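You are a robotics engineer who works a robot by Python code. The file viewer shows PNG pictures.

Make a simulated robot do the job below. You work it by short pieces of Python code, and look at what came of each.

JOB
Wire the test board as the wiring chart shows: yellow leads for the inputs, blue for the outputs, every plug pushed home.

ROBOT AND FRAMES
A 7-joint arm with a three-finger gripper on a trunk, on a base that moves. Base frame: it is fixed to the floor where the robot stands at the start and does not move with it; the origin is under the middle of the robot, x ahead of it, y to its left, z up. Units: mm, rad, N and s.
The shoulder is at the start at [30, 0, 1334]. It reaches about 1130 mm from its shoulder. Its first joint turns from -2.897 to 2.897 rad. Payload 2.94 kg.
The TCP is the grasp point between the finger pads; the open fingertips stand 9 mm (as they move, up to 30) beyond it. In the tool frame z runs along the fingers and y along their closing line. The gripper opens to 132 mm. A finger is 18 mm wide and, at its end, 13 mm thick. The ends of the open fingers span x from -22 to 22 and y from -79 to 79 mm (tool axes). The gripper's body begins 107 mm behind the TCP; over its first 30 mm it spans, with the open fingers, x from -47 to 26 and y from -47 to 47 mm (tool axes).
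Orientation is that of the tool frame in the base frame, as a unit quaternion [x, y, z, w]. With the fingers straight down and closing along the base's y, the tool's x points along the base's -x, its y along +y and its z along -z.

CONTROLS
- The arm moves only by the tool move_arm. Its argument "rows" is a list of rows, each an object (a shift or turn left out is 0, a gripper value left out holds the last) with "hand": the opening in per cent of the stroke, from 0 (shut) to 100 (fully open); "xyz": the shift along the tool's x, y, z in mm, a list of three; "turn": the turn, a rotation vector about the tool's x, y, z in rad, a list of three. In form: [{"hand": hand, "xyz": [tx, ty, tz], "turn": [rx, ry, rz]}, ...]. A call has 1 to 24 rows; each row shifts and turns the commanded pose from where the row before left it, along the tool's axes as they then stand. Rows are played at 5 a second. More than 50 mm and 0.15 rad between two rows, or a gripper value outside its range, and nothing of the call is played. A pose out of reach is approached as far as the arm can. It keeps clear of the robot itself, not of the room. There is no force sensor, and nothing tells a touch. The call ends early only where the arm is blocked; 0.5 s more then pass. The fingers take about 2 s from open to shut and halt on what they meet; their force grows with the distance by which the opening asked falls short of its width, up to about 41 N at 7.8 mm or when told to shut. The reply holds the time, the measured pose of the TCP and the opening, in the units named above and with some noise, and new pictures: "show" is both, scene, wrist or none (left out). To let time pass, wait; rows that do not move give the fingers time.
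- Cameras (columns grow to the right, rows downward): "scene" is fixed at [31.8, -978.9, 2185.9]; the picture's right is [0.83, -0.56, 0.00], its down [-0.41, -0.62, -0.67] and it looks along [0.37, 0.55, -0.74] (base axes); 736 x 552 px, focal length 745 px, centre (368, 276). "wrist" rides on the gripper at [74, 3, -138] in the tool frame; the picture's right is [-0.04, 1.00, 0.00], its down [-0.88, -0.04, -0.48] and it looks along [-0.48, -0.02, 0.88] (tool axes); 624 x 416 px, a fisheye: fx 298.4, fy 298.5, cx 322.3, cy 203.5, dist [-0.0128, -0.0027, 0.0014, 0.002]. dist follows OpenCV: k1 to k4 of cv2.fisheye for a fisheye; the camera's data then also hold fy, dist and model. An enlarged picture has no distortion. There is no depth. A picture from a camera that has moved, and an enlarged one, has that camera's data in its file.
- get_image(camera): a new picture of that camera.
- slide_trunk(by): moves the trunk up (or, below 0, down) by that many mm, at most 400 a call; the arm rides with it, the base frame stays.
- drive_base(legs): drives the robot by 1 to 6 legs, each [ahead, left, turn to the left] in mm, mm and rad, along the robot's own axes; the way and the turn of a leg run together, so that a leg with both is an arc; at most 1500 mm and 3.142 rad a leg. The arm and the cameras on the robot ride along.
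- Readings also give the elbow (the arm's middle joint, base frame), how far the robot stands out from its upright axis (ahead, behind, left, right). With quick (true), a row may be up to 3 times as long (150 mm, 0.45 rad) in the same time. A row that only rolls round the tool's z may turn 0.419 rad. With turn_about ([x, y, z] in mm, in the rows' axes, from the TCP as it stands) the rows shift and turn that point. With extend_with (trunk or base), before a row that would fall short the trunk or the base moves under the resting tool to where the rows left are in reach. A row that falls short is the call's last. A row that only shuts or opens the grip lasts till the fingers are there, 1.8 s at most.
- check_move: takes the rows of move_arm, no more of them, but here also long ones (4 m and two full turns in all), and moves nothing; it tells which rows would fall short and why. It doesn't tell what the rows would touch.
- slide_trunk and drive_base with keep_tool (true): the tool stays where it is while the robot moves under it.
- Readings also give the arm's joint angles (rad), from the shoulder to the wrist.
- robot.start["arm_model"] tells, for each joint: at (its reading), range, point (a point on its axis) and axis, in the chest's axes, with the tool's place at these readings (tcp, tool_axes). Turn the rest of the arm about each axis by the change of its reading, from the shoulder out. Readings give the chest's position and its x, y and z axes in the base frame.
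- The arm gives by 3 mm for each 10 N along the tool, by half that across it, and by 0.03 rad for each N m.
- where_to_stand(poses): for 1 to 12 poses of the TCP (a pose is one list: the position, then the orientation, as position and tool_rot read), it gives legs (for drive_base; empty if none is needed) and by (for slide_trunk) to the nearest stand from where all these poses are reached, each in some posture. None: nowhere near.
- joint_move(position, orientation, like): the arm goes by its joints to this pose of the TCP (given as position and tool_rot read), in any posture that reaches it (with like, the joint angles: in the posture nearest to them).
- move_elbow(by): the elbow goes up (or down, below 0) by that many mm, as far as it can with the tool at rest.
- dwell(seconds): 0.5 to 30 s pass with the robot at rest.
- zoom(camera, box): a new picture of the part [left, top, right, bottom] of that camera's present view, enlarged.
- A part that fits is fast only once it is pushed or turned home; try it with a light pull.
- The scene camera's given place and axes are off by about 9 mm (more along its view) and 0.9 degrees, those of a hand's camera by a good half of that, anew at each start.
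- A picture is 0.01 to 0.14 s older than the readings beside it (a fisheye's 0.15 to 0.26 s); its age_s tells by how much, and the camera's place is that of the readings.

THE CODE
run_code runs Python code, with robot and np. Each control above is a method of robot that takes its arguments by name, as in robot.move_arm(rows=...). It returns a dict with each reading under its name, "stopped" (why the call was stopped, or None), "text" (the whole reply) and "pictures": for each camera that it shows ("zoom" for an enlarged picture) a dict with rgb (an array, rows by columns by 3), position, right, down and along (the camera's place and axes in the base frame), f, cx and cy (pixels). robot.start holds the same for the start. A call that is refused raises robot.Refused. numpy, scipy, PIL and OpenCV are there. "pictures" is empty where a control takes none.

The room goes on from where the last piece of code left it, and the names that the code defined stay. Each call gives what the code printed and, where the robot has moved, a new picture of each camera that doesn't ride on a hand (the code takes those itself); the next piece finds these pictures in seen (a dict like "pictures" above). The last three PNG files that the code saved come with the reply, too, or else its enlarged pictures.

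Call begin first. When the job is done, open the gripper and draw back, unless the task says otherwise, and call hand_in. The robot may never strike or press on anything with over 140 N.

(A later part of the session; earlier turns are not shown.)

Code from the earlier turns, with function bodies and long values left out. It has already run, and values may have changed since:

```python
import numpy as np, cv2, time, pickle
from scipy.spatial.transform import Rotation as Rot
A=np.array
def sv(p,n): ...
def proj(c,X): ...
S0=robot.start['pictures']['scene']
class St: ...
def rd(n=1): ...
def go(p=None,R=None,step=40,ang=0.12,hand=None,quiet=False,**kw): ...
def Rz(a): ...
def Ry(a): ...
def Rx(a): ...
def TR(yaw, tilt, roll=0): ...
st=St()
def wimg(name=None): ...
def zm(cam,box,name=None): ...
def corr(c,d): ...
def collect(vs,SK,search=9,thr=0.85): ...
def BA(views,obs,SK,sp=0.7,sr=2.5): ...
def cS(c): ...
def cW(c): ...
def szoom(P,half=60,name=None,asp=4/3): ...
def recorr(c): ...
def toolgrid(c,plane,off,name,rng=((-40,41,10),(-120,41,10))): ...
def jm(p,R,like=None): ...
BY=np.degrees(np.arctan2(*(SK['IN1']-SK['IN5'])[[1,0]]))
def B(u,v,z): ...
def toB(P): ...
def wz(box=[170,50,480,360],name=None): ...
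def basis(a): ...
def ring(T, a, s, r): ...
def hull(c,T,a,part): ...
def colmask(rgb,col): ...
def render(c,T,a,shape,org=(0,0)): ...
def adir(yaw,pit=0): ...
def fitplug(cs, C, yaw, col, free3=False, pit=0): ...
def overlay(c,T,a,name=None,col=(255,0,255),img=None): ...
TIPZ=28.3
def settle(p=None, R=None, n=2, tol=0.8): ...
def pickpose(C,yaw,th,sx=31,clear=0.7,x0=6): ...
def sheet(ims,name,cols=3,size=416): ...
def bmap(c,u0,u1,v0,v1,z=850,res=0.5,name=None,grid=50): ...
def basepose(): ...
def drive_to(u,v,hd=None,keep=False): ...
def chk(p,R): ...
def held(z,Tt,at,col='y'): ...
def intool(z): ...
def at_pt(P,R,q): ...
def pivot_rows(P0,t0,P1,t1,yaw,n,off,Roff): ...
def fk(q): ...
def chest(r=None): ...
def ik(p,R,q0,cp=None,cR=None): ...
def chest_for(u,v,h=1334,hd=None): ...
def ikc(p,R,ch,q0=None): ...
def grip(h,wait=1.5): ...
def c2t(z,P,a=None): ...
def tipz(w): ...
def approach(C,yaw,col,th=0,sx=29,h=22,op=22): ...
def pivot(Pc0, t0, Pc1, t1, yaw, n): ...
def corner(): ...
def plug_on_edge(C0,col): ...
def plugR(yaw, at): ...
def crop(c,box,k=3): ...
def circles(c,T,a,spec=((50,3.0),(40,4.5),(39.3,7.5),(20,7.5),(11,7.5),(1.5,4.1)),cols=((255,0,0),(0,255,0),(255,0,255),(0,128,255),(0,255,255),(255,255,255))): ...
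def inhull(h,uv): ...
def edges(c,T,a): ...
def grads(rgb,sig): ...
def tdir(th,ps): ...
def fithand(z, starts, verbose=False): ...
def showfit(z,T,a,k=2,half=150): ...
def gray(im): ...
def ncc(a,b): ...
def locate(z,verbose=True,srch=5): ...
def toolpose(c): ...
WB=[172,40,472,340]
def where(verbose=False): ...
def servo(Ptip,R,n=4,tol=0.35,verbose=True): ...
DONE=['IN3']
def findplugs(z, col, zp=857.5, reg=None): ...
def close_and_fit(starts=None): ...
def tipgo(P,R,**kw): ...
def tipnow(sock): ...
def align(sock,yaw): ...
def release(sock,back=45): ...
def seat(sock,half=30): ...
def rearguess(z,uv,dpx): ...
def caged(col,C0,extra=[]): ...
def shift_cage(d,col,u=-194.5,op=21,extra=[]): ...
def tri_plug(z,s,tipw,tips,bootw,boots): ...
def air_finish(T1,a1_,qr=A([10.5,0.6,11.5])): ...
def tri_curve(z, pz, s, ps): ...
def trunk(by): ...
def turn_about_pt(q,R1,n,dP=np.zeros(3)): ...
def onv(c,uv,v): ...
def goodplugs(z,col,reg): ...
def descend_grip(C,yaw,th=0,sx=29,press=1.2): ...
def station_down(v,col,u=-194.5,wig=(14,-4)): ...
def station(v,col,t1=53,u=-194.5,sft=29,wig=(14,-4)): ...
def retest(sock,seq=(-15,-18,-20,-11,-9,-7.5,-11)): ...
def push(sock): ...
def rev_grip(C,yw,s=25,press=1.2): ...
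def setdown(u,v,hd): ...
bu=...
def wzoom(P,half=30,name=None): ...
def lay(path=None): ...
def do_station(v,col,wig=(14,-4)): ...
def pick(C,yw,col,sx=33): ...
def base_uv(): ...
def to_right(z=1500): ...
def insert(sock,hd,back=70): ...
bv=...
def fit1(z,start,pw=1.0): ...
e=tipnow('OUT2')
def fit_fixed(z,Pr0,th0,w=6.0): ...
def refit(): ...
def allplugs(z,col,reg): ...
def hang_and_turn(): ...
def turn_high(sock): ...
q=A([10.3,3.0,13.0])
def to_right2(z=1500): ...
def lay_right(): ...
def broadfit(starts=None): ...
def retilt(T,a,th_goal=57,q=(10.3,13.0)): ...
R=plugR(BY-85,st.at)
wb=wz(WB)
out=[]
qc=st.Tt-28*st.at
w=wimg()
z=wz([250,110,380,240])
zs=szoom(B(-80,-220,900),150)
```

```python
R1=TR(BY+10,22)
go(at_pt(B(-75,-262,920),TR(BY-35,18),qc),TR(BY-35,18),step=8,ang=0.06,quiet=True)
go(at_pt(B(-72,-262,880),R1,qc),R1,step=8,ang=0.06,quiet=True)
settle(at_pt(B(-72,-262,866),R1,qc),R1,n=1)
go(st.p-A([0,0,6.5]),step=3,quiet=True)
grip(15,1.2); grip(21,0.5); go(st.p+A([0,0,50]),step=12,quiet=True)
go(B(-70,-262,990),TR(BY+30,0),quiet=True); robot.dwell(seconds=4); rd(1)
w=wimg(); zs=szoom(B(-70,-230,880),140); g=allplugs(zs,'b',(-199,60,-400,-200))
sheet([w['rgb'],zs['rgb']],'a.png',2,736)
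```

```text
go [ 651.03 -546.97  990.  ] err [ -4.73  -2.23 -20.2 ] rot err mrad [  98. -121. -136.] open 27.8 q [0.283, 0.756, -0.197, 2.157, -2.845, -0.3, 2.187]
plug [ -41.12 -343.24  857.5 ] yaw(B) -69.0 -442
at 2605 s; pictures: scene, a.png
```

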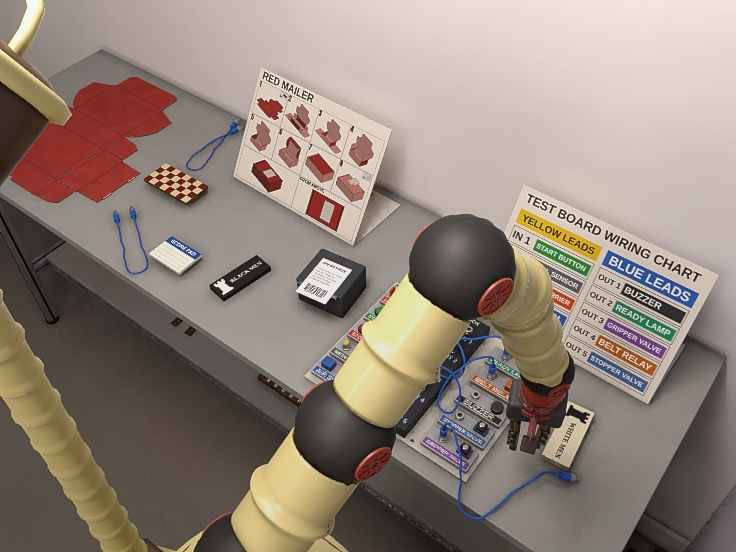

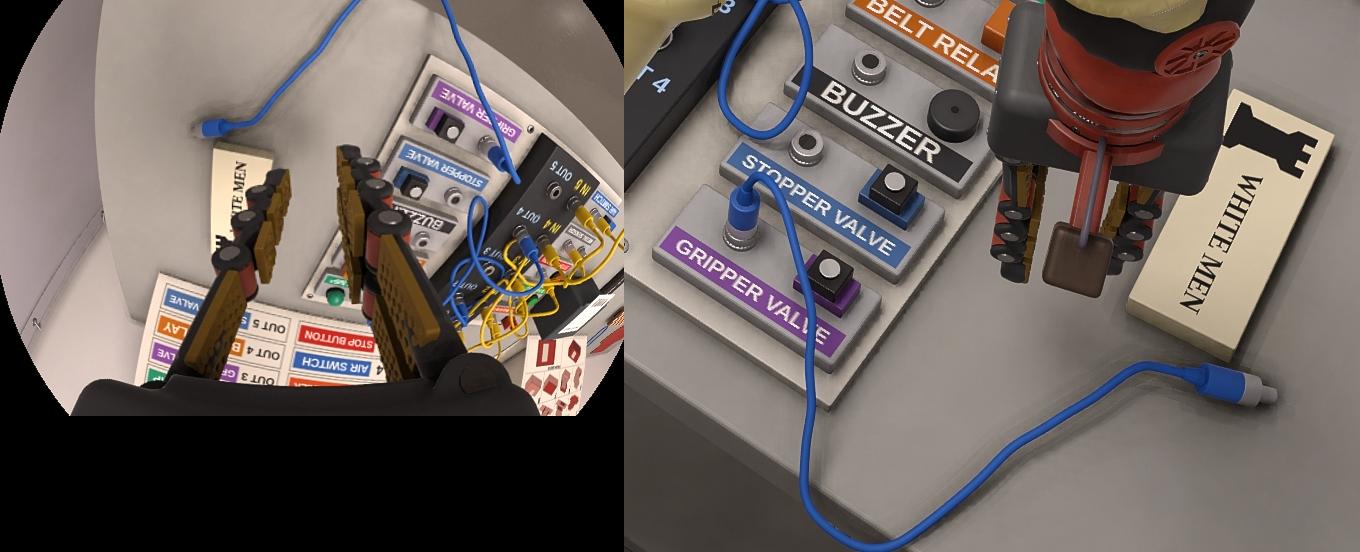

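```python
pm,Rm,_=rd(2); print(toB(pm),st.last['joint angles'],st.last['trunk travel left (down, up)'])
trunk(190)
Rg=TR(BY-40,0); pg=B(-120,-230,1300)
r=robot.joint_move(position=[float(x) for x in pg],orientation=[float(x) for x in Rot.from_matrix(Rg).as_quat()],like=[0.2,0.1,0.7,1.4,0.0,0.9,0.5])
st.last=r; print(r['stopped'],r['joint angles'],toB(A(r['position'])),r['chest position'])
pm,Rm,_=rd(3); st.p,st.R=pm,Rm
trunk(1266-st.last['chest position'][2]); print(toB(st.p),toB(rd(2)[0]))
```

```text
[ -75.79 -262.84  970.1 ] [0.283, 0.754, -0.195, 2.157, -2.845, -0.3, 2.187] [-330.0, 210.0]
chest z 1454.2 tool [ -74.68 -263.95 1159.2 ]
None [0.197, 0.443, -0.227, 2.168, -0.007, 0.752, 0.504] [-119.41 -230.19 1299.3 ] [68.3, -600.6, 1430.4]
chest z 1266.1 tool [-119.28 -230.13 1136.6 ]
[-119.28 -230.13 1136.6 ] [-119.28 -230.13 1136.5 ]
at 2621 s; pictures: scene
```

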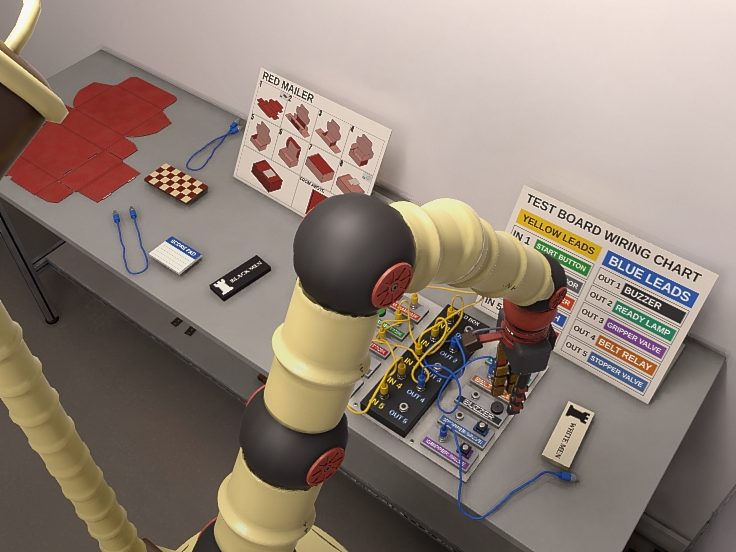

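```python
print([ (j['range']) for j in robot.start['arm_model']['joints']] if 'joints' in robot.start['arm_model'] else robot.start['arm_model'])
print(st.last['elbow'],st.last['joint angles'])
r=robot.move_elbow(by=-30); print(r['text'][:600]); st.last=r
```

```text
{'at': [0.60336, 0.14573, 0.62116, 1.7085, 0.00209, 0.6641, -0.60511], 'range': [[-2.86234, 2.86234], [-1.46608, 2.05949], [-0.45379, 1.65806], [0.03491, 2.56563], [-2.86234, 2.86234], [-2.00713, 2.00713], [-3.00197, 3.00197]], 'point': [[25.8, 1.4, -176.8], [25.1, 1.6, 1.2], [51.1, -16.6, 222.5], [203.0, -121.4, 355.4], [297.4, -186.4, 277.7], [441.1, -285.1, 57.6], [441.5, -285.2, -12.4]], 'axis': [[0.0036, -0.0012, -1.0], [0.5674, 0.8234, 0.0011], [0.5674, 0.8234, 0.0011], [0.5674, 0.8234, 0.0011], [0.5118, -0.3517, -0.7838], [0.5688, 0.8225, 0.0024], [0.0063, -0.0014, -1.0]], 'slides': [False, False, False, False, False, False, False], 'tcp': [442.7, -285.5, -210.4], 'tool_axes': [[-1.0, 0.0, -0.0063], [0.0, 1.0, -0.0014], [0.0063, -0.0014, -1.0]]}
[277.8, -572.5, 1676.3] [0.197, 0.447, -0.227, 2.164, -0.007, 0.752, 0.506]
clock: 2622.9
position: [594.4, -532.2, 1136.6]
tool_rot: [0.189, 0.982, -0.003, 0.001]
opening: 27.8
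joint angles: [0.197, 0.424, -0.243, 2.154, -0.007, 0.801, 0.504]
elbow: [265.3, -570.9, 1662.9]
trunk travel left (down, up): [-331.0, 209.0]
robot x, y, heading: [60.0, -599.7, 0.317]
stands out: [585.0, 293.0, 272.0, 270.0]
chest position: [68.4, -600.3, 1245.7]
chest axes: [[0.9501, 0.3119, -0.0043], [-0.3119, 0.9501, -0.0002], [0.004, 0.0015, 1.0]]
at 2623 s; pictures: scene
```

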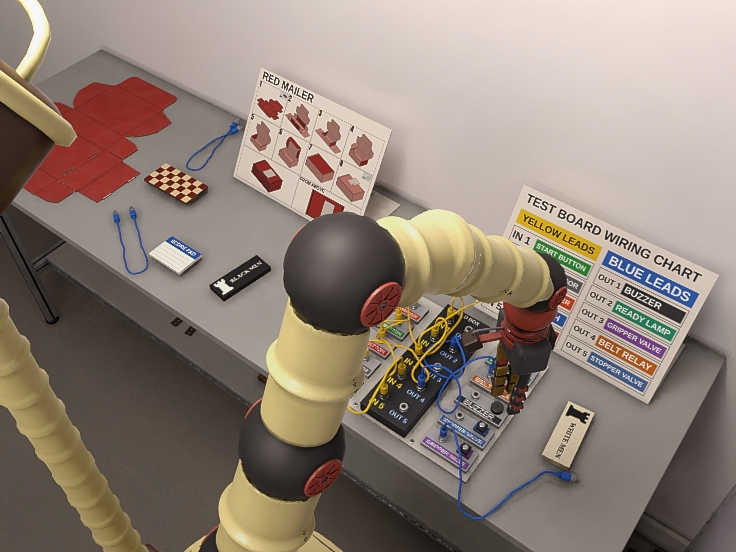

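```python
pg=B(-120,-230,1180); Rg=TR(BY-60,0)
bu,bv=base_uv(); e,q=ikc(pg,Rg,chest_for(bu,bv,1265),A([0.2,-0.2,0.75,1.6,0,1.0,0.8])); print(e,q)
r=robot.joint_move(position=[float(x) for x in pg],orientation=[float(x) for x in Rot.from_matrix(Rg).as_quat()],like=[float(x) for x in q])
st.last=r; print(r['stopped'],r['joint angles'],toB(A(r['position'])),r['chest position'])
pm,Rm,_=rd(3); st.p,st.R=pm,Rm
if abs(st.last['chest position'][2]-1266)>8: trunk(1266-st.last['chest position'][2])
print(toB(st.p),toB(rd(2)[0]),st.last['joint angles'])
```

```text
Traceback (most recent call last):
  File "code249", line 2, in <module>
    bu,bv=base_uv(); e,q=ikc(pg,Rg,chest_for(bu,bv,1265),A([0.2,-0.2,0.75,1.6,0,1.0,0.8])); print(e,q)
                         ~~~^^^^^^^^^^^^^^^^^^^^^^^^^^^^^^^^^^^^^^^^^^^^^^^^^^^^^^^^^^^^^^
  File "code32", line 10, in ikc
    for q5,q6,q7 in ([(0.5,0.7,-2),(-0.5,0.7,0),(0,0.7,2)] if q0 is None else [q0]):
        ^^^^^^^^
ValueError: too many values to unpack (expected 3)
at 2623 s; pictures: none, as the robot has not moved
```

```python
bu,bv=base_uv(); e,q=ikc(pg,Rg,chest_for(bu,bv,1265),(0,1.0,0.8)); print(e,q)
r=robot.joint_move(position=[float(x) for x in pg],orientation=[float(x) for x in Rot.from_matrix(Rg).as_quat()],like=[float(x) for x in q])
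st.last=r; print(r['stopped'],r['joint angles'],toB(A(r['position'])),r['chest position'])
pm,Rm,_=rd(3); st.p,st.R=pm,Rm
if abs(st.last['chest position'][2]-1266)>8: trunk(1266-st.last['chest position'][2])
print(toB(st.p),toB(rd(2)[0]),st.last['joint angles'])
```

```text
0.0 [ 0.21 -0.17  0.86  1.44  0.    1.01  0.84]
None [0.201, 0.377, -0.26, 2.119, 0.0, 0.904, 0.841] [-119.95 -230.85 1179.5 ] [68.2, -600.3, 1245.7]
chest z 1266.2 tool [-119.93 -230.81 1200.1 ]
[-119.93 -230.81 1200.1 ] [-119.82 -230.79 1200.1 ] [0.201, 0.375, -0.26, 2.119, 0.0, 0.906, 0.841]
at 2630 s; pictures: scene
```

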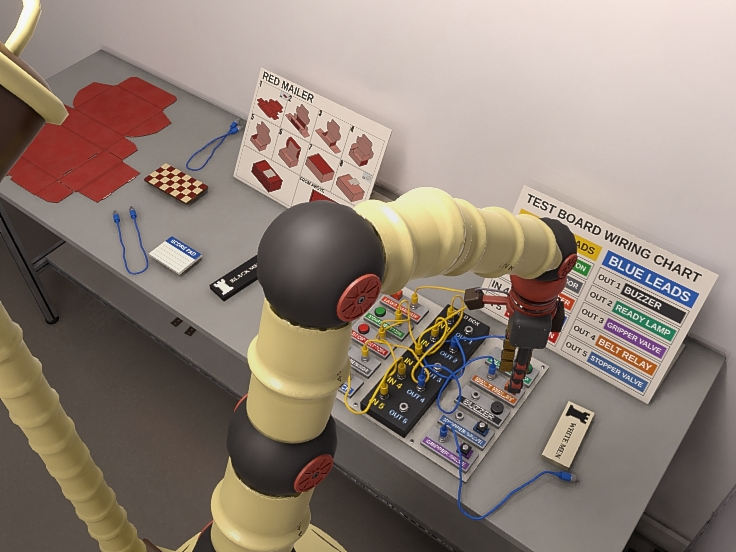

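```python
import inspect
print(DONE)
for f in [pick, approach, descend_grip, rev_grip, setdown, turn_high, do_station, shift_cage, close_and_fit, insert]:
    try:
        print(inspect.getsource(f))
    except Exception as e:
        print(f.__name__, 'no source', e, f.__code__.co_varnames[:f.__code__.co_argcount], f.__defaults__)
r=robot.get_image(camera='scene')
from PIL import Image
Image.fromarray(r['pictures']['scene']['rgb']).save('s.png')
r=robot.get_image(camera='wrist')
Image.fromarray(r['pictures']['wrist']['rgb']).save('w.png')
```

```text
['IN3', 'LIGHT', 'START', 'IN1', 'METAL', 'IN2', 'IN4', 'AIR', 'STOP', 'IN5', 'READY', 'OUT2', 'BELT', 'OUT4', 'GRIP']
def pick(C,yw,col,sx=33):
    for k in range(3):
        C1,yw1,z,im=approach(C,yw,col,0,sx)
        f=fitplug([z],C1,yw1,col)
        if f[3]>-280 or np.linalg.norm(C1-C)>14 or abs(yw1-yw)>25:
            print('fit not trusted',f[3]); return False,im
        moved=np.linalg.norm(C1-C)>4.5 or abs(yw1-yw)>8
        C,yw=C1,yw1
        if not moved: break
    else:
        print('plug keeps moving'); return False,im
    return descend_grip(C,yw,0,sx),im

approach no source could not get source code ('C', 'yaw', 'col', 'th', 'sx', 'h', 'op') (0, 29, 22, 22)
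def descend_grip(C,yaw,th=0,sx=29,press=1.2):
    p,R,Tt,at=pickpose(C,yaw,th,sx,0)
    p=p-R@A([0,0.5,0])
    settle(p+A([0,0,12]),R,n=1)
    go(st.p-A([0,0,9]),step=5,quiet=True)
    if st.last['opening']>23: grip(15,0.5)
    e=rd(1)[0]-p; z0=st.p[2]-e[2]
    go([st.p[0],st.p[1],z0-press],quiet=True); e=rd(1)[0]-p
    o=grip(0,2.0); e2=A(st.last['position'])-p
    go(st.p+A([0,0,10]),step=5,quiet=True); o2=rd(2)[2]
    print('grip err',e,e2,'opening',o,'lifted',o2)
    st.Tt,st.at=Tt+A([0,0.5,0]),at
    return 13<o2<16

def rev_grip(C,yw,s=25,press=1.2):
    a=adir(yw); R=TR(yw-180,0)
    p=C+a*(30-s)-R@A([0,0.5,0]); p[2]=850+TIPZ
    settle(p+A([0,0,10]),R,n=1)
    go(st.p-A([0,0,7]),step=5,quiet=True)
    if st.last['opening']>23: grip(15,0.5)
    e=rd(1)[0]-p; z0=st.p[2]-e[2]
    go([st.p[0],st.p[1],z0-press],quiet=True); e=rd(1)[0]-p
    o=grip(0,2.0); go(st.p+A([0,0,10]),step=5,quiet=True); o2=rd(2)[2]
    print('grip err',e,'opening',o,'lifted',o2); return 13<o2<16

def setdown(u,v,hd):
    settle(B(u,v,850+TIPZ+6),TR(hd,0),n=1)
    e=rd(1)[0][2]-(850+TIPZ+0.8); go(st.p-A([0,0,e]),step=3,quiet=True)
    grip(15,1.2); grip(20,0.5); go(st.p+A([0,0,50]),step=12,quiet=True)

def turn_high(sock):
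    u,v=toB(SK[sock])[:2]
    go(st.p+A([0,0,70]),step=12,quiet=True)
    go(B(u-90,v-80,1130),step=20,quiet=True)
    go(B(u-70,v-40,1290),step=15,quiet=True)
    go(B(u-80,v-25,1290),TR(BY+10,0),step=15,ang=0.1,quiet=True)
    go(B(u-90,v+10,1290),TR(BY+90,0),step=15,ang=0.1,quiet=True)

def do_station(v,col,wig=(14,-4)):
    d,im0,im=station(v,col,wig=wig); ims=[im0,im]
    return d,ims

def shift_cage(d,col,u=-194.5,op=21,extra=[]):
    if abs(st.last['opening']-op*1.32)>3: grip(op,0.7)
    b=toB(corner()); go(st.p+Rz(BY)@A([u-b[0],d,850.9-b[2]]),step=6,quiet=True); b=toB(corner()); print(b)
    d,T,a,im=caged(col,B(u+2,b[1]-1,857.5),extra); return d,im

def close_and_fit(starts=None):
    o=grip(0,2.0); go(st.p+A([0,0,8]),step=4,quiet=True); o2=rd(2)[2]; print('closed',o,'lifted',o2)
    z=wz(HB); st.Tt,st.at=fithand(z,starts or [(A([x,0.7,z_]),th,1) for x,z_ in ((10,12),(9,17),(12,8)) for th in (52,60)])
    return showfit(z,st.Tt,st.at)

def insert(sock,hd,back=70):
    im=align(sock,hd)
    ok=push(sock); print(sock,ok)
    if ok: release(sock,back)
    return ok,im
at 2630 s; pictures: s.png, w.png
```

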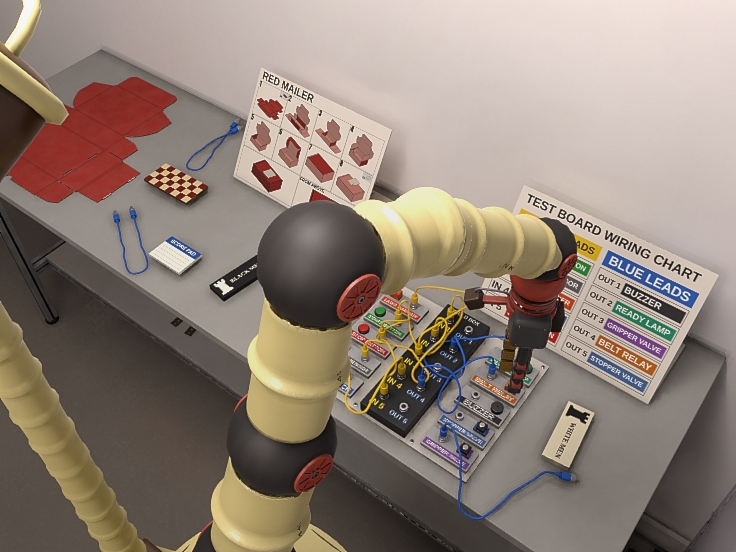

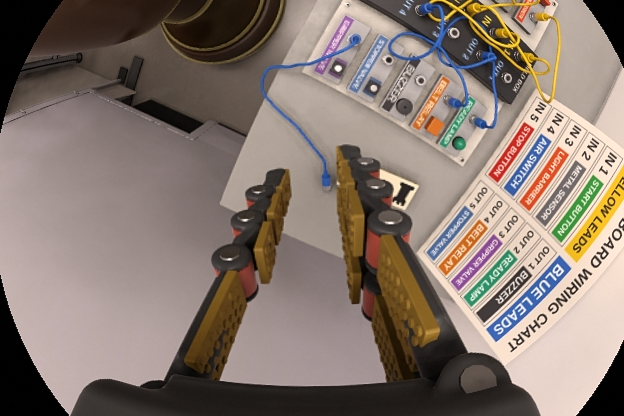

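```python
import types
names=[n for n,v in globals().items() if isinstance(v,types.FunctionType)]
print(names)
z1=szoom(B(-41,-343,857),70)
z2=szoom(B(0,-70,900),130)
sheet([z1,z2],'a.png',2,736)
```

```text
['sv', 'least_squares', 'U', 'camR', 'ray_cam', 'proj_cam', 'ray', 'proj', 'onz', 'tri', 'pose', 'rd', 'mkrows', 'play', 'go', 'grip', 'Rz', 'Ry', 'Rx', 'TR', 'wimg', 'zm', 'sheet', 'ortho', 'findhole', 'corr', 'collect', 'BA', 'cS', 'cW', 'szoom', 'recorr', 'toolgrid', 'jm', 'B', 'toB', 'wz', 'wzoom', 'minimize', 'basis', 'ring', 'hull', 'colmask', 'render', 'adir', 'fitplug', 'overlay', 'settle', 'pickpose', 'f', 'bmap', 'basepose', 'drive_to', 'chk', 'held', 'intool', 'at_pt', 'pivot_rows', 'fk', 'chest', 'ik', 'chest_for', 'ikc', 'trunk', 'c2t', 'tipz', 'approach', 'descend_grip', 'pivot', 'corner', 'station_down', 'plug_on_edge', 'plugR', 'crop', 'circles', 'map_coordinates', 'inhull', 'edges', 'grads', 'tdir', 'fithand', 'showfit', 'gray', 'ncc', 'locate', 'toolpose', 'where', 'servo', 'tipnow', 'findplugs', 'station', 'caged', 'close_and_fit', 'tipgo', 'refit', 'align', 'push', 'release', 'seat', 'shift_cage', 'rearguess', 'tri_plug', 'air_finish', 'tri_curve', 'turn_about_pt', 'onv', 'goodplugs', 'retest', 'rev_grip', 'setdown', 'lay', 'do_station', 'pick', 'base_uv', 'to_right', 'insert', 'fit1', 'fit_fixed', 'allplugs', 'lay_right', 'hang_and_turn', 'turn_high', 'to_right2', 'broadfit', 'retilt']
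## go ('p', 'R', 'step', 'ang', 'hand', 'quiet') (None, None, 40, 0.12, None, False) 

## settle ('p', 'R', 'n', 'tol') (None, None, 2, 0.8) 

## rd ('n',) (1,) 

## grip ('h', 'wait') (1.5,) 

## TR ('yaw', 'tilt', 'roll') (0,) 

## wimg ('name',) (None,) 

## onz ('c', 'uv', 'z') None
at 2630 s; pictures: a.png
```

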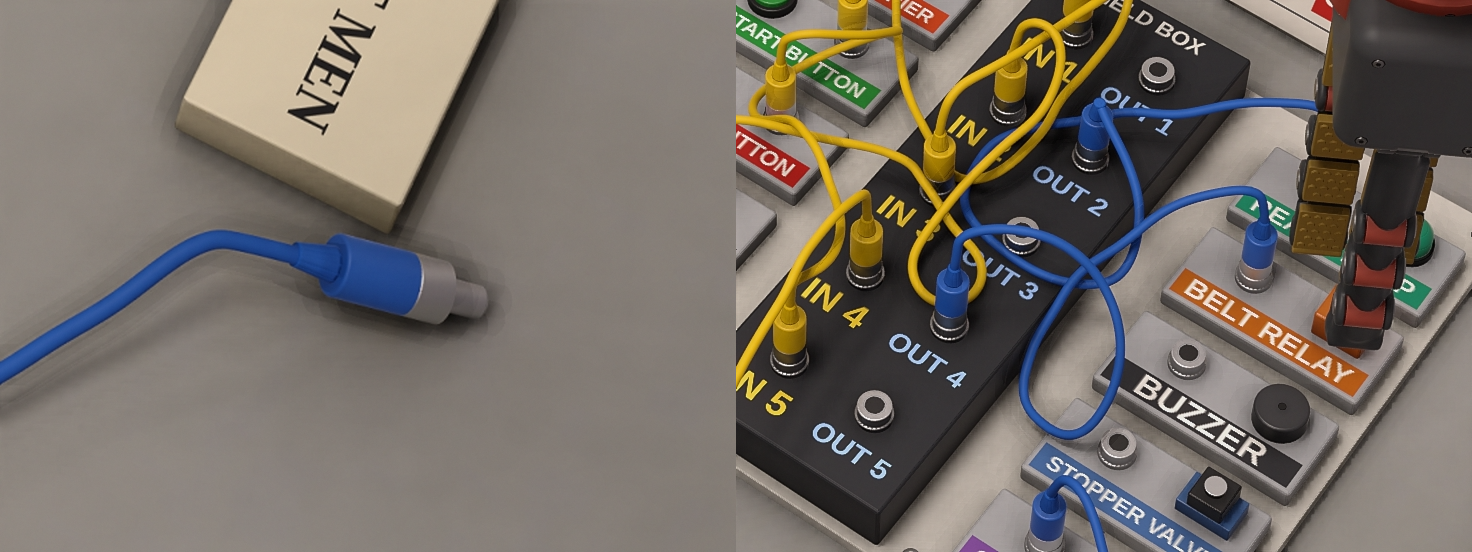

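```python
go(B(-75,-320,1010),TR(BY-62,0),step=20,quiet=True); print(rd(2), st.last['joint angles'])
z=wz(WB); w=wimg()
P=allplugs(z,'b',(-110,10,-400,-290))
m=bmap(z,-120,20,-410,-270,857.5,0.22,grid=20)
sheet([w['rgb'],m],'a.png',2,700)
```

```text
(array([ 666.35, -603.2 , 1010.5 ]), array([[-0.72,  0.69,  0.  ],
       [ 0.69,  0.72,  0.  ],
       [-0.  ,  0.  , -1.  ]]), 27.8) [0.339, 0.696, -0.112, 1.962, 0.007, 0.586, 0.731]
plug [ -43.86 -345.7   857.5 ] yaw(B) -59.8 -266
at 2634 s; pictures: scene, a.png
```

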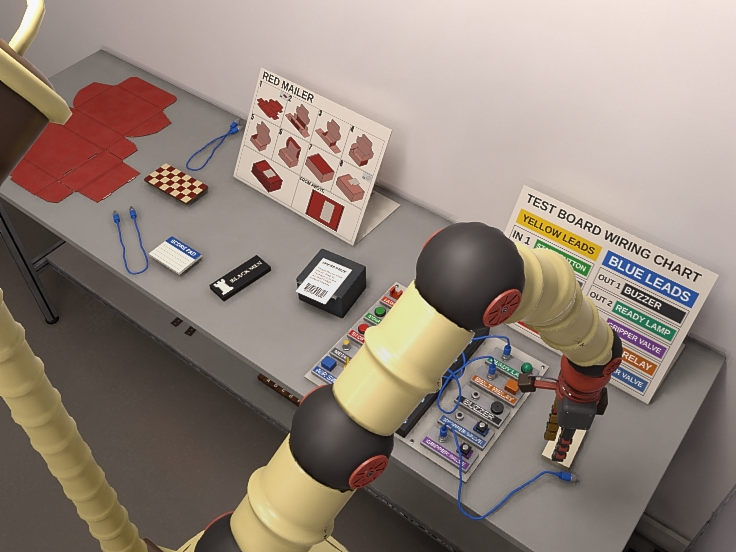

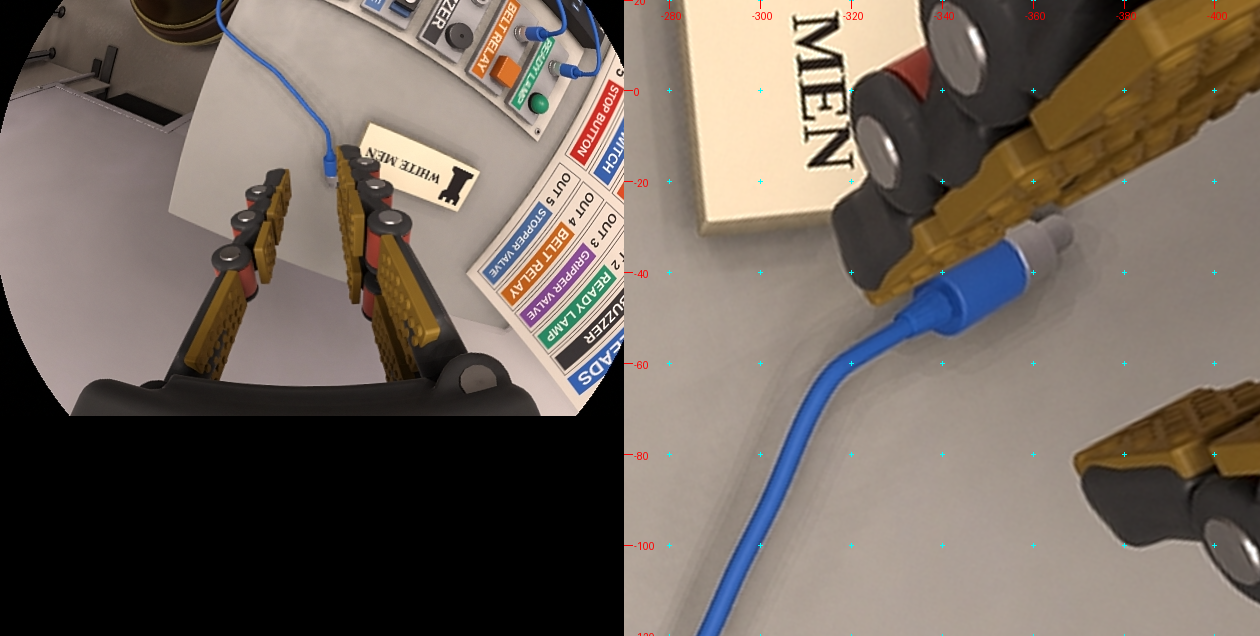

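```python
def pinch_cable(u,v,hd,op=16):
    R=TR(BY+hd,0); p=B(u,v,850+TIPZ)
    if abs(st.last['opening']-op*1.32)>3: grip(op,1.0)
    go(p+A([0,0,40]),R,step=20,quiet=True); settle(p+A([0,0,14]),R,n=1)
    return p,R
p,R=pinch_cable(-100,-298,-22)
z=wz(WB); sheet([z],'a.png',1,700)
```

```text
at 2641 s; pictures: scene, a.png
```

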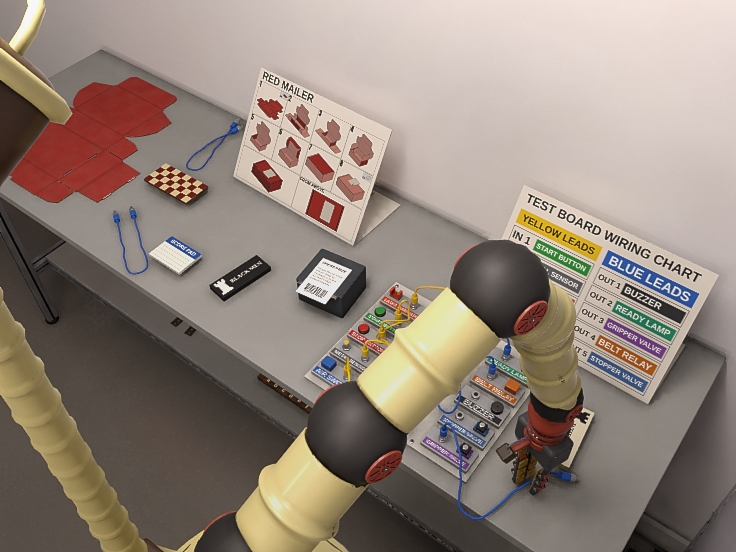

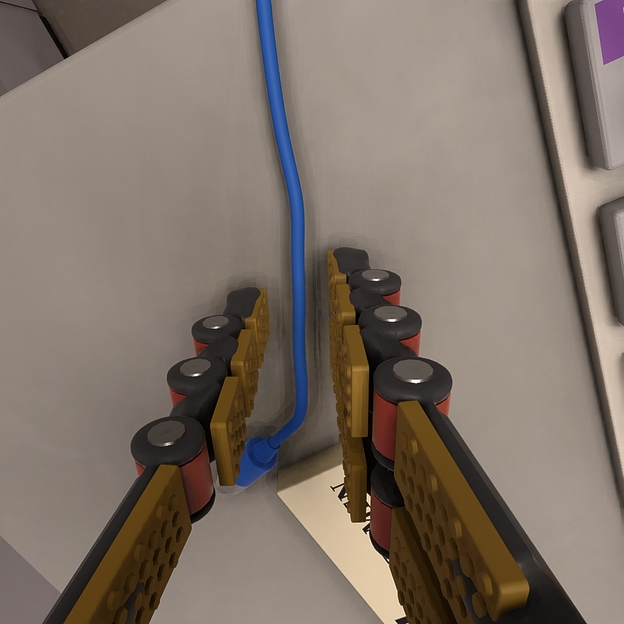

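```python
go(st.p-A([0,0,9]),step=5,quiet=True); e=rd(1)[0][2]-(850+TIPZ+0.4); go(st.p-A([0,0,e]),step=3,quiet=True); print(toB(rd(1)[0]))
print(grip(0,2.0))
go(st.p+A([0,0,4]),step=4,quiet=True)
go(st.p+Rz(BY)@A([-40,-5,0]),step=8,quiet=True); print(rd(2)[2])
z1=wz(WB); z2=szoom(B(-100,-300,857),110); sheet([z1,z2],'a.png',2,700)
```

```text
[-100.38 -295.86  878.  ]
1.9
1.9
at 2651 s; pictures: scene, a.png
```

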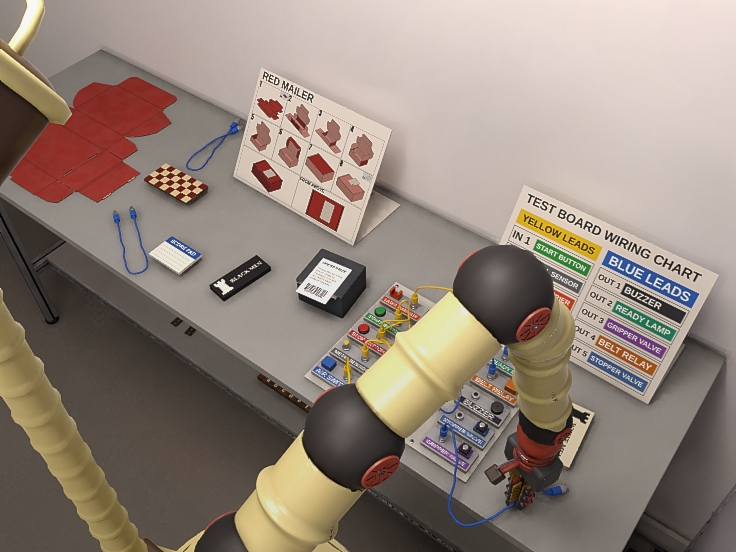

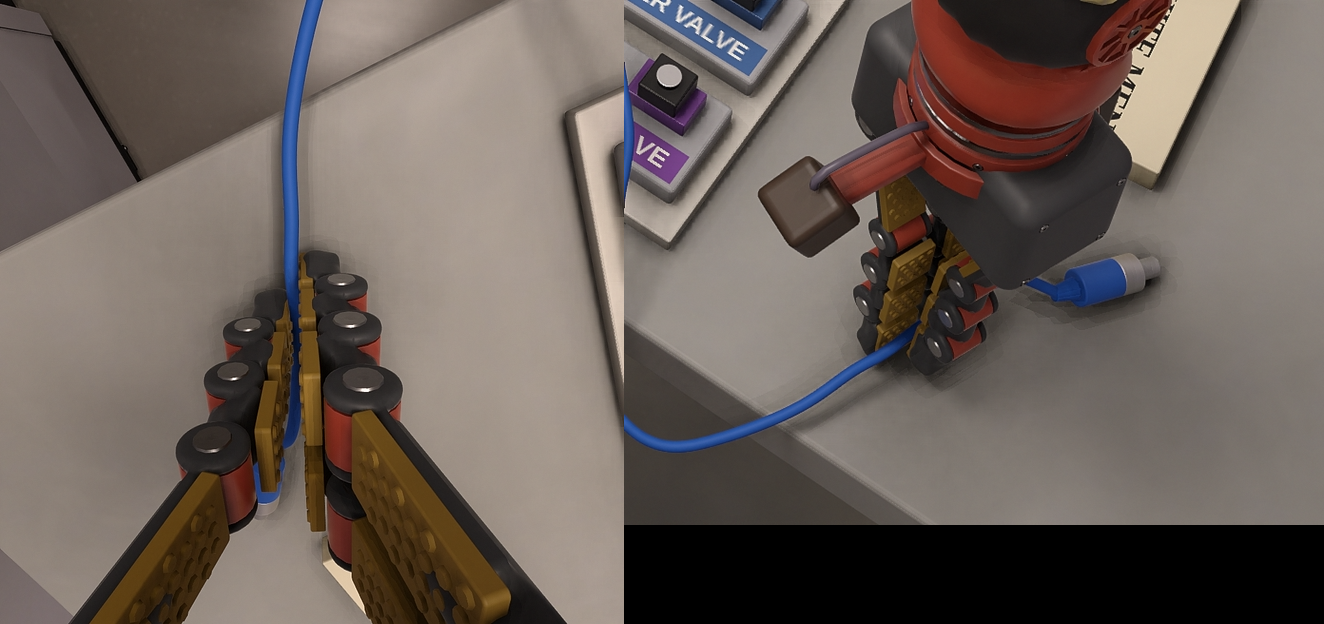

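```python
go(st.p-A([0,0,3]),step=3,quiet=True); grip(20,1.5); go(st.p+A([0,0,50]),step=12,quiet=True)
go(B(-95,-335,975),TR(BY-35,0),step=20,quiet=True); rd(2)
z=wz(WB); w=wimg()
P=allplugs(z,'b',(-150,-10,-400,-280))
m=bmap(z,-150,-10,-410,-270,857.5,0.22,grid=20)
sheet([w['rgb'],m],'a.png',2,700)
```

```text
plug [ -90.65 -365.78  857.5 ] yaw(B) -28.5 -292
at 2658 s; pictures: scene, a.png
```

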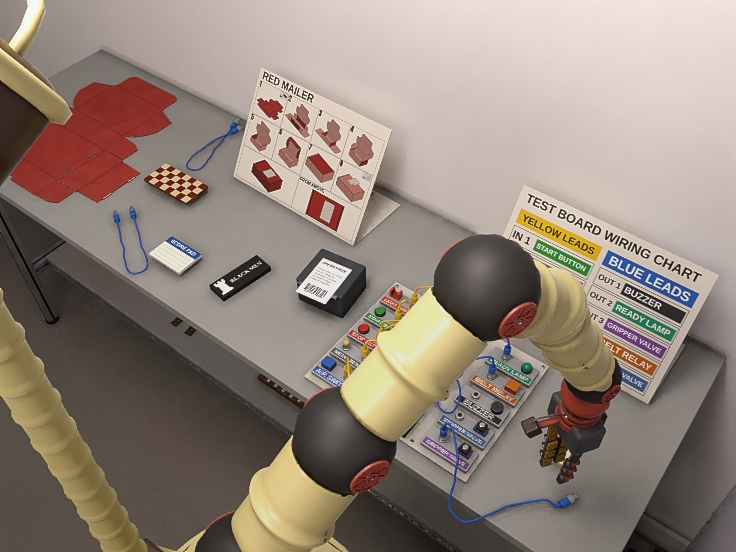

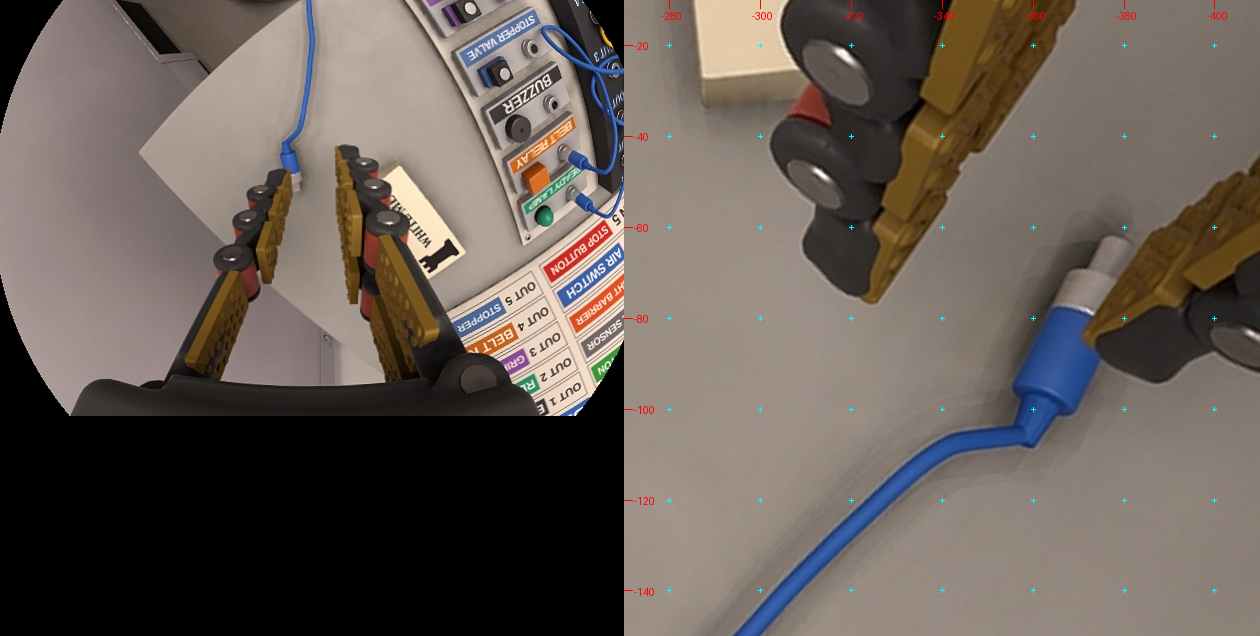

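```python
ok,im=pick(P[0][0],P[0][1],'b'); print(ok, st.last['joint angles'])
z=wz(WB)
sheet([im,z],'a.png',2,600)
```

```text
refit [ -90.35 -365.4   857.5 ] -27.2 shift [0.16 0.45 0.  ] -380 q [0.421, 0.834, 0.023, 1.852, -0.003, 0.429, 0.072]
grip err [-2.47  1.06  1.6 ] [-1.07  1.26 -0.3 ] opening 14.1 lifted 14.1
True [0.421, 0.853, 0.042, 1.84, 0.002, 0.401, 0.047]
at 2675 s; pictures: scene, a.png
```

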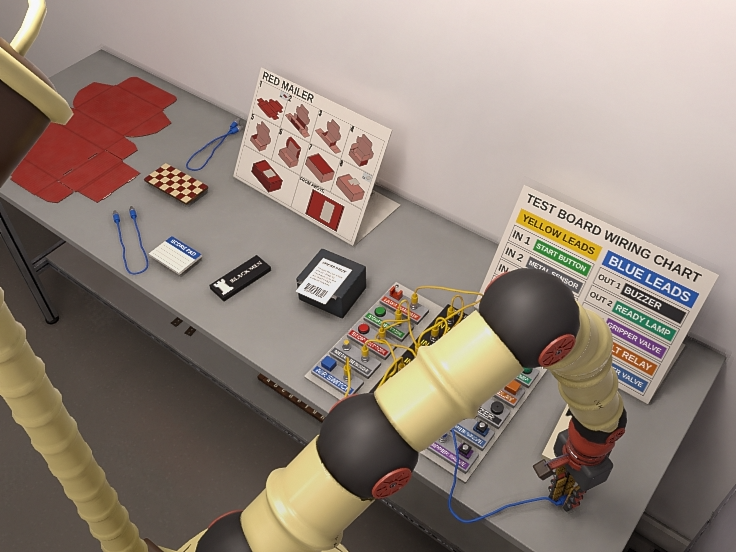

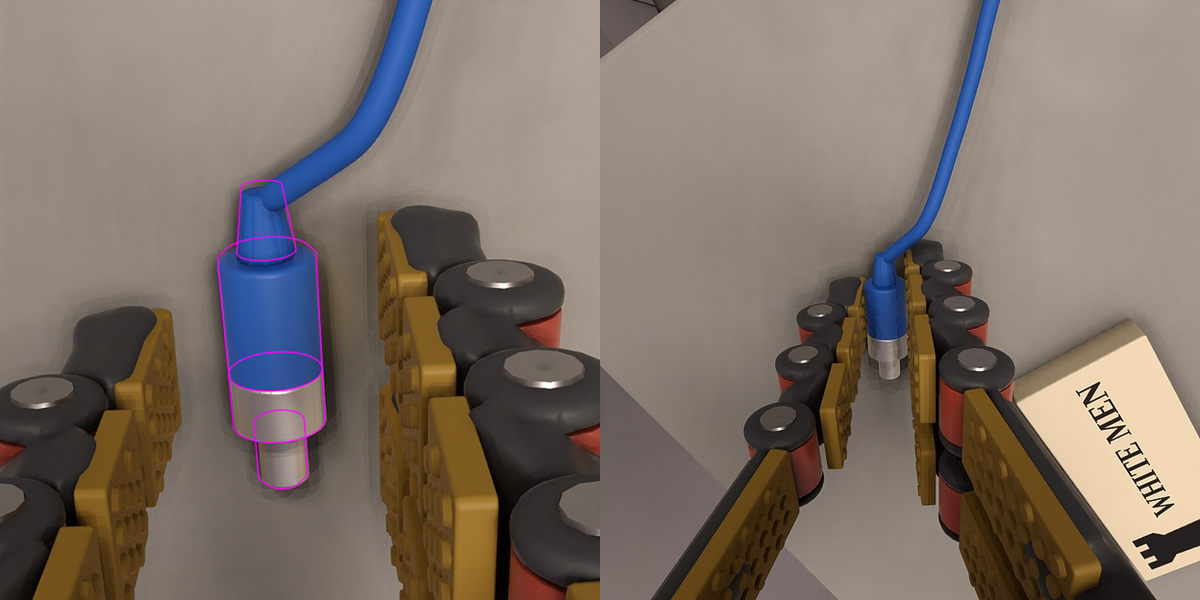

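```python
go(st.p+A([0,0,70]),step=12,quiet=True)
go(B(-120,-290,1100),step=20,quiet=True)
go(B(-130,-200,1265),step=15,quiet=True); print(rd(1)[2],st.last['joint angles'],st.stopped)
go(B(-140,-175,1280),TR(BY+30,0),step=15,ang=0.1,quiet=True)
go(B(-150,-150,1280),TR(BY+105,0),step=15,ang=0.1,quiet=True); print(toB(rd(1)[0]),st.last['opening'],st.last['joint angles'],st.stopped)
w=wimg(); z2=szoom(B(-130,-170,1080),250); sheet([w,z2],'a.png',2,736)
```

```text
14.1 [0.143, 0.206, -0.12, 2.007, -0.002, 1.045, 0.328] False
[-148.94 -148.26 1281.  ] 14.8 [0.04, 0.119, -0.072, 2.018, 0.0, 1.073, -1.876] False
at 2690 s; pictures: scene, a.png
```

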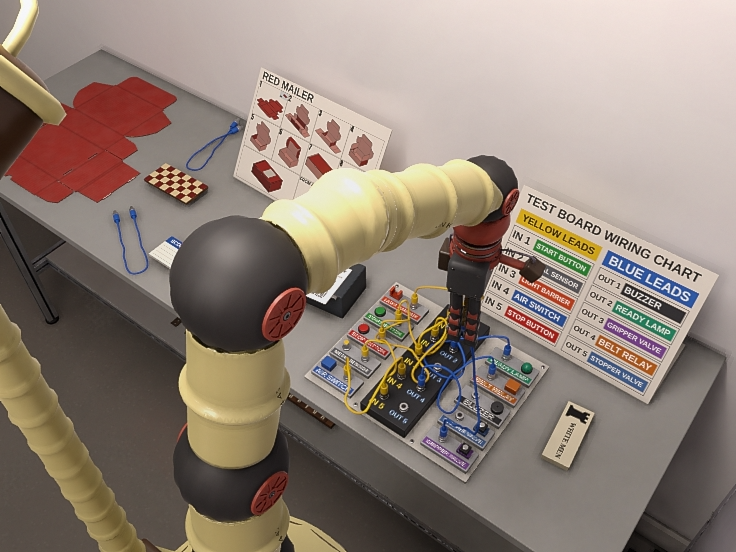

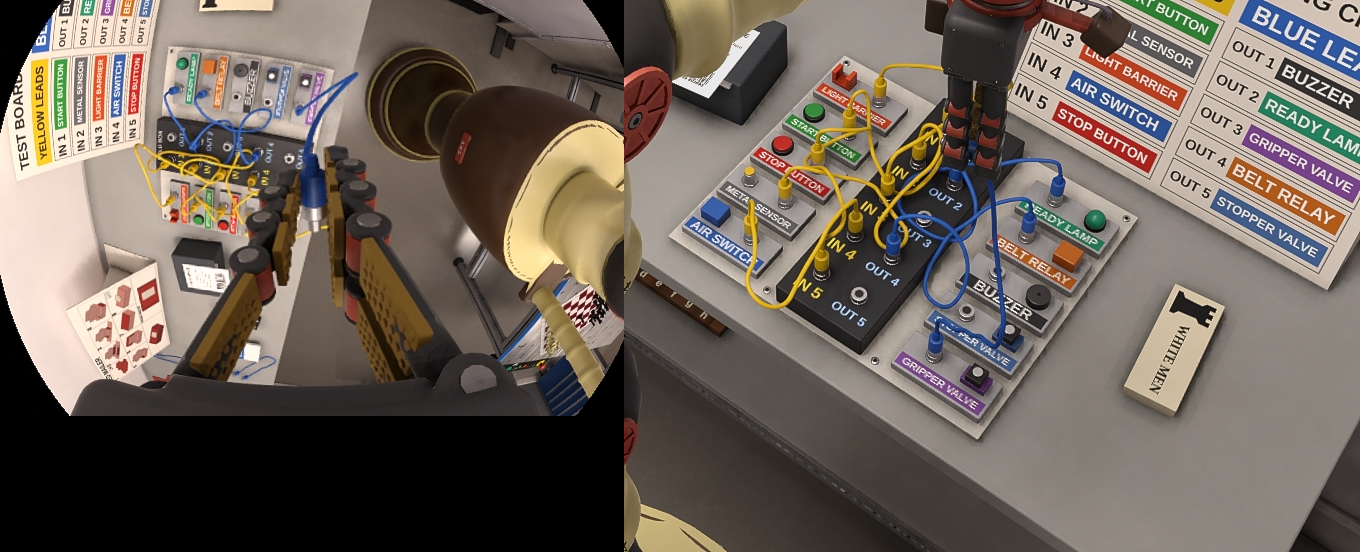

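```python
ims=[]
for u,v,z,h in [(-80,-200,1275,95),(-30,-250,1240,92),(-40,-300,1170,92),(-90,-315,1090,95)]:
    go(B(u,v,z),TR(BY+h,0),step=12,quiet=True)
print(toB(rd(1)[0]),st.last['opening'],st.last['joint angles'],st.stopped)
w=wimg(); z2=szoom(B(-100,-250,950),200); sheet([w,z2],'a.png',2,736)
```

```text
[ -88.3  -313.38 1089.8 ] 14.8 [0.337, 0.436, 0.099, 1.873, 0.005, 0.726, -2.0] False
Traceback (most recent call last):
  File "code260", line 5, in <module>
    w=wimg(); z2=szoom(B(-100,-250,950),200); sheet([w,z2],'a.png',2,736)
                 ~~~~~^^^^^^^^^^^^^^^^^^^^^^
  File "code14", line 6, in szoom
    return cS(zm('scene',box,name))
              ~~^^^^^^^^^^^^^^^^^^
Refused: 554 is not a number from 0 to 552
at 2700 s; pictures: scene
```

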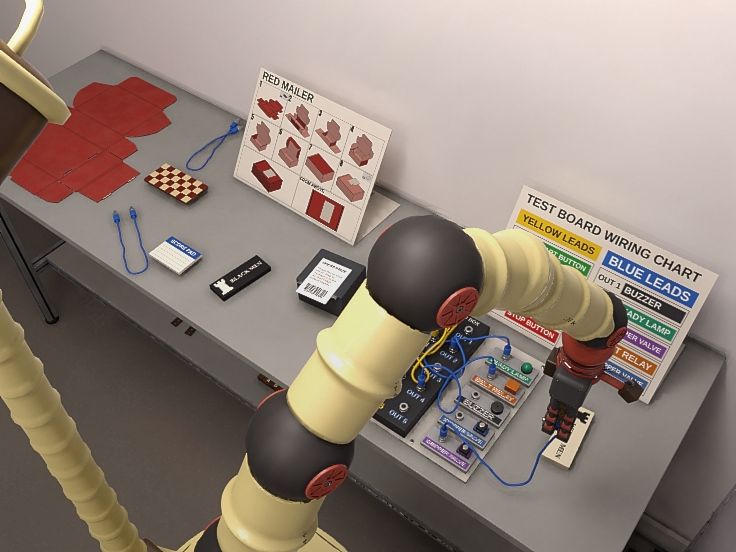

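```python
def szoom(P,half=60,name=None,asp=4/3):
    c=cS(S0); uv=proj(c,P)[0]; h=min(270,half*c['f']/np.linalg.norm(A(P)-c['position']))
    x=np.clip(uv[0],h*asp+1,735-h*asp); y=np.clip(uv[1],h+1,551-h)
    return cS(zm('scene',[x-h*asp,y-h,x+h*asp,y+h],name))
w0=wimg()
for u,v,z,h in [(-130,-320,1040,100),(-175,-305,990,110)]:
    go(B(u,v,z),TR(BY+h,0),step=12,quiet=True)
print(toB(rd(1)[0]),st.last['opening'],st.last['joint angles'],st.stopped)
w=wimg(); z2=szoom(B(-100,-250,900),170); sheet([w0,w,z2],'a.png',2,736)
```

```text
[-172.54 -304.62  989.5 ] 14.8 [0.377, 0.426, 0.244, 2.046, 0.005, 0.426, -2.307] False
at 2704 s; pictures: scene, a.png
```

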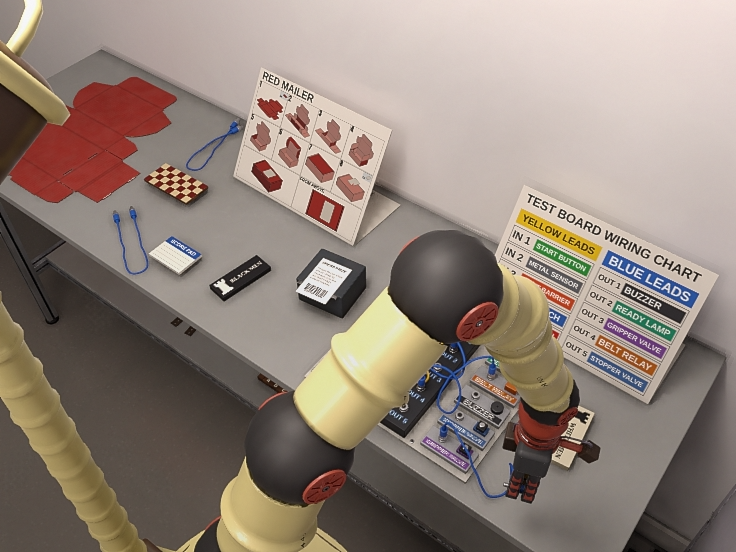

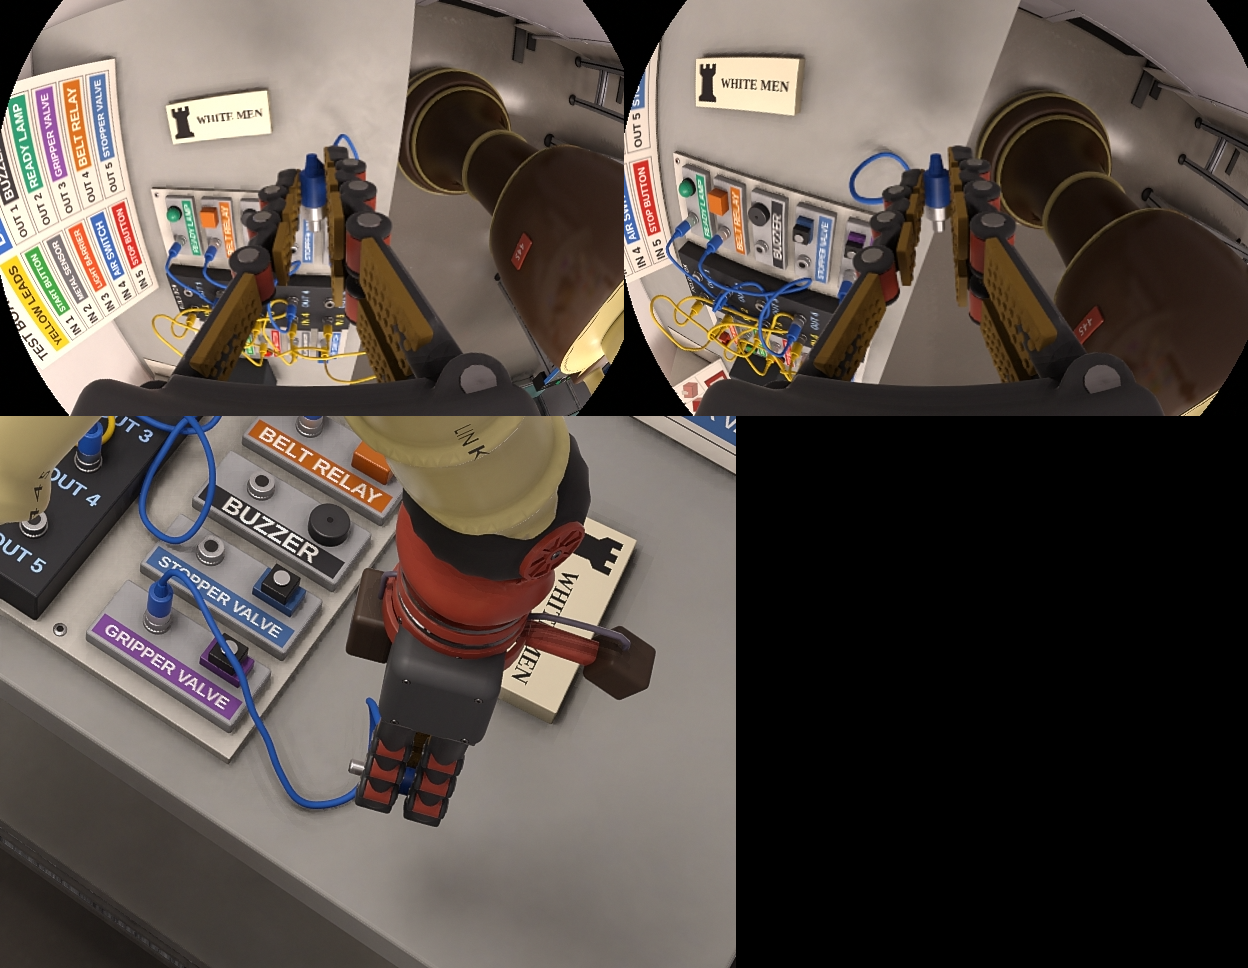

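```python
ims=[]
for u,v,z,h in [(-200,-270,960,110),(-205,-220,930,105)]:
    go(B(u,v,z),TR(BY+h,0),step=10,quiet=True)
ims.append(wimg())
for u,v,z,h in [(-200,-170,908,98),(-194,-140,900,92)]:
    go(B(u,v,z),TR(BY+h,0),step=10,quiet=True)
print(toB(rd(1)[0]),st.last['opening'],st.last['joint angles'],st.stopped)
w=wimg(); z2=szoom(B(-150,-220,880),130); sheet(ims+[w,z2],'a.png',2,736)
```

```text
[-191.92 -138.07  899.8 ] 14.8 [0.024, 0.518, 0.384, 2.084, 0.021, 0.148, -1.658] False
at 2711 s; pictures: scene, a.png
```

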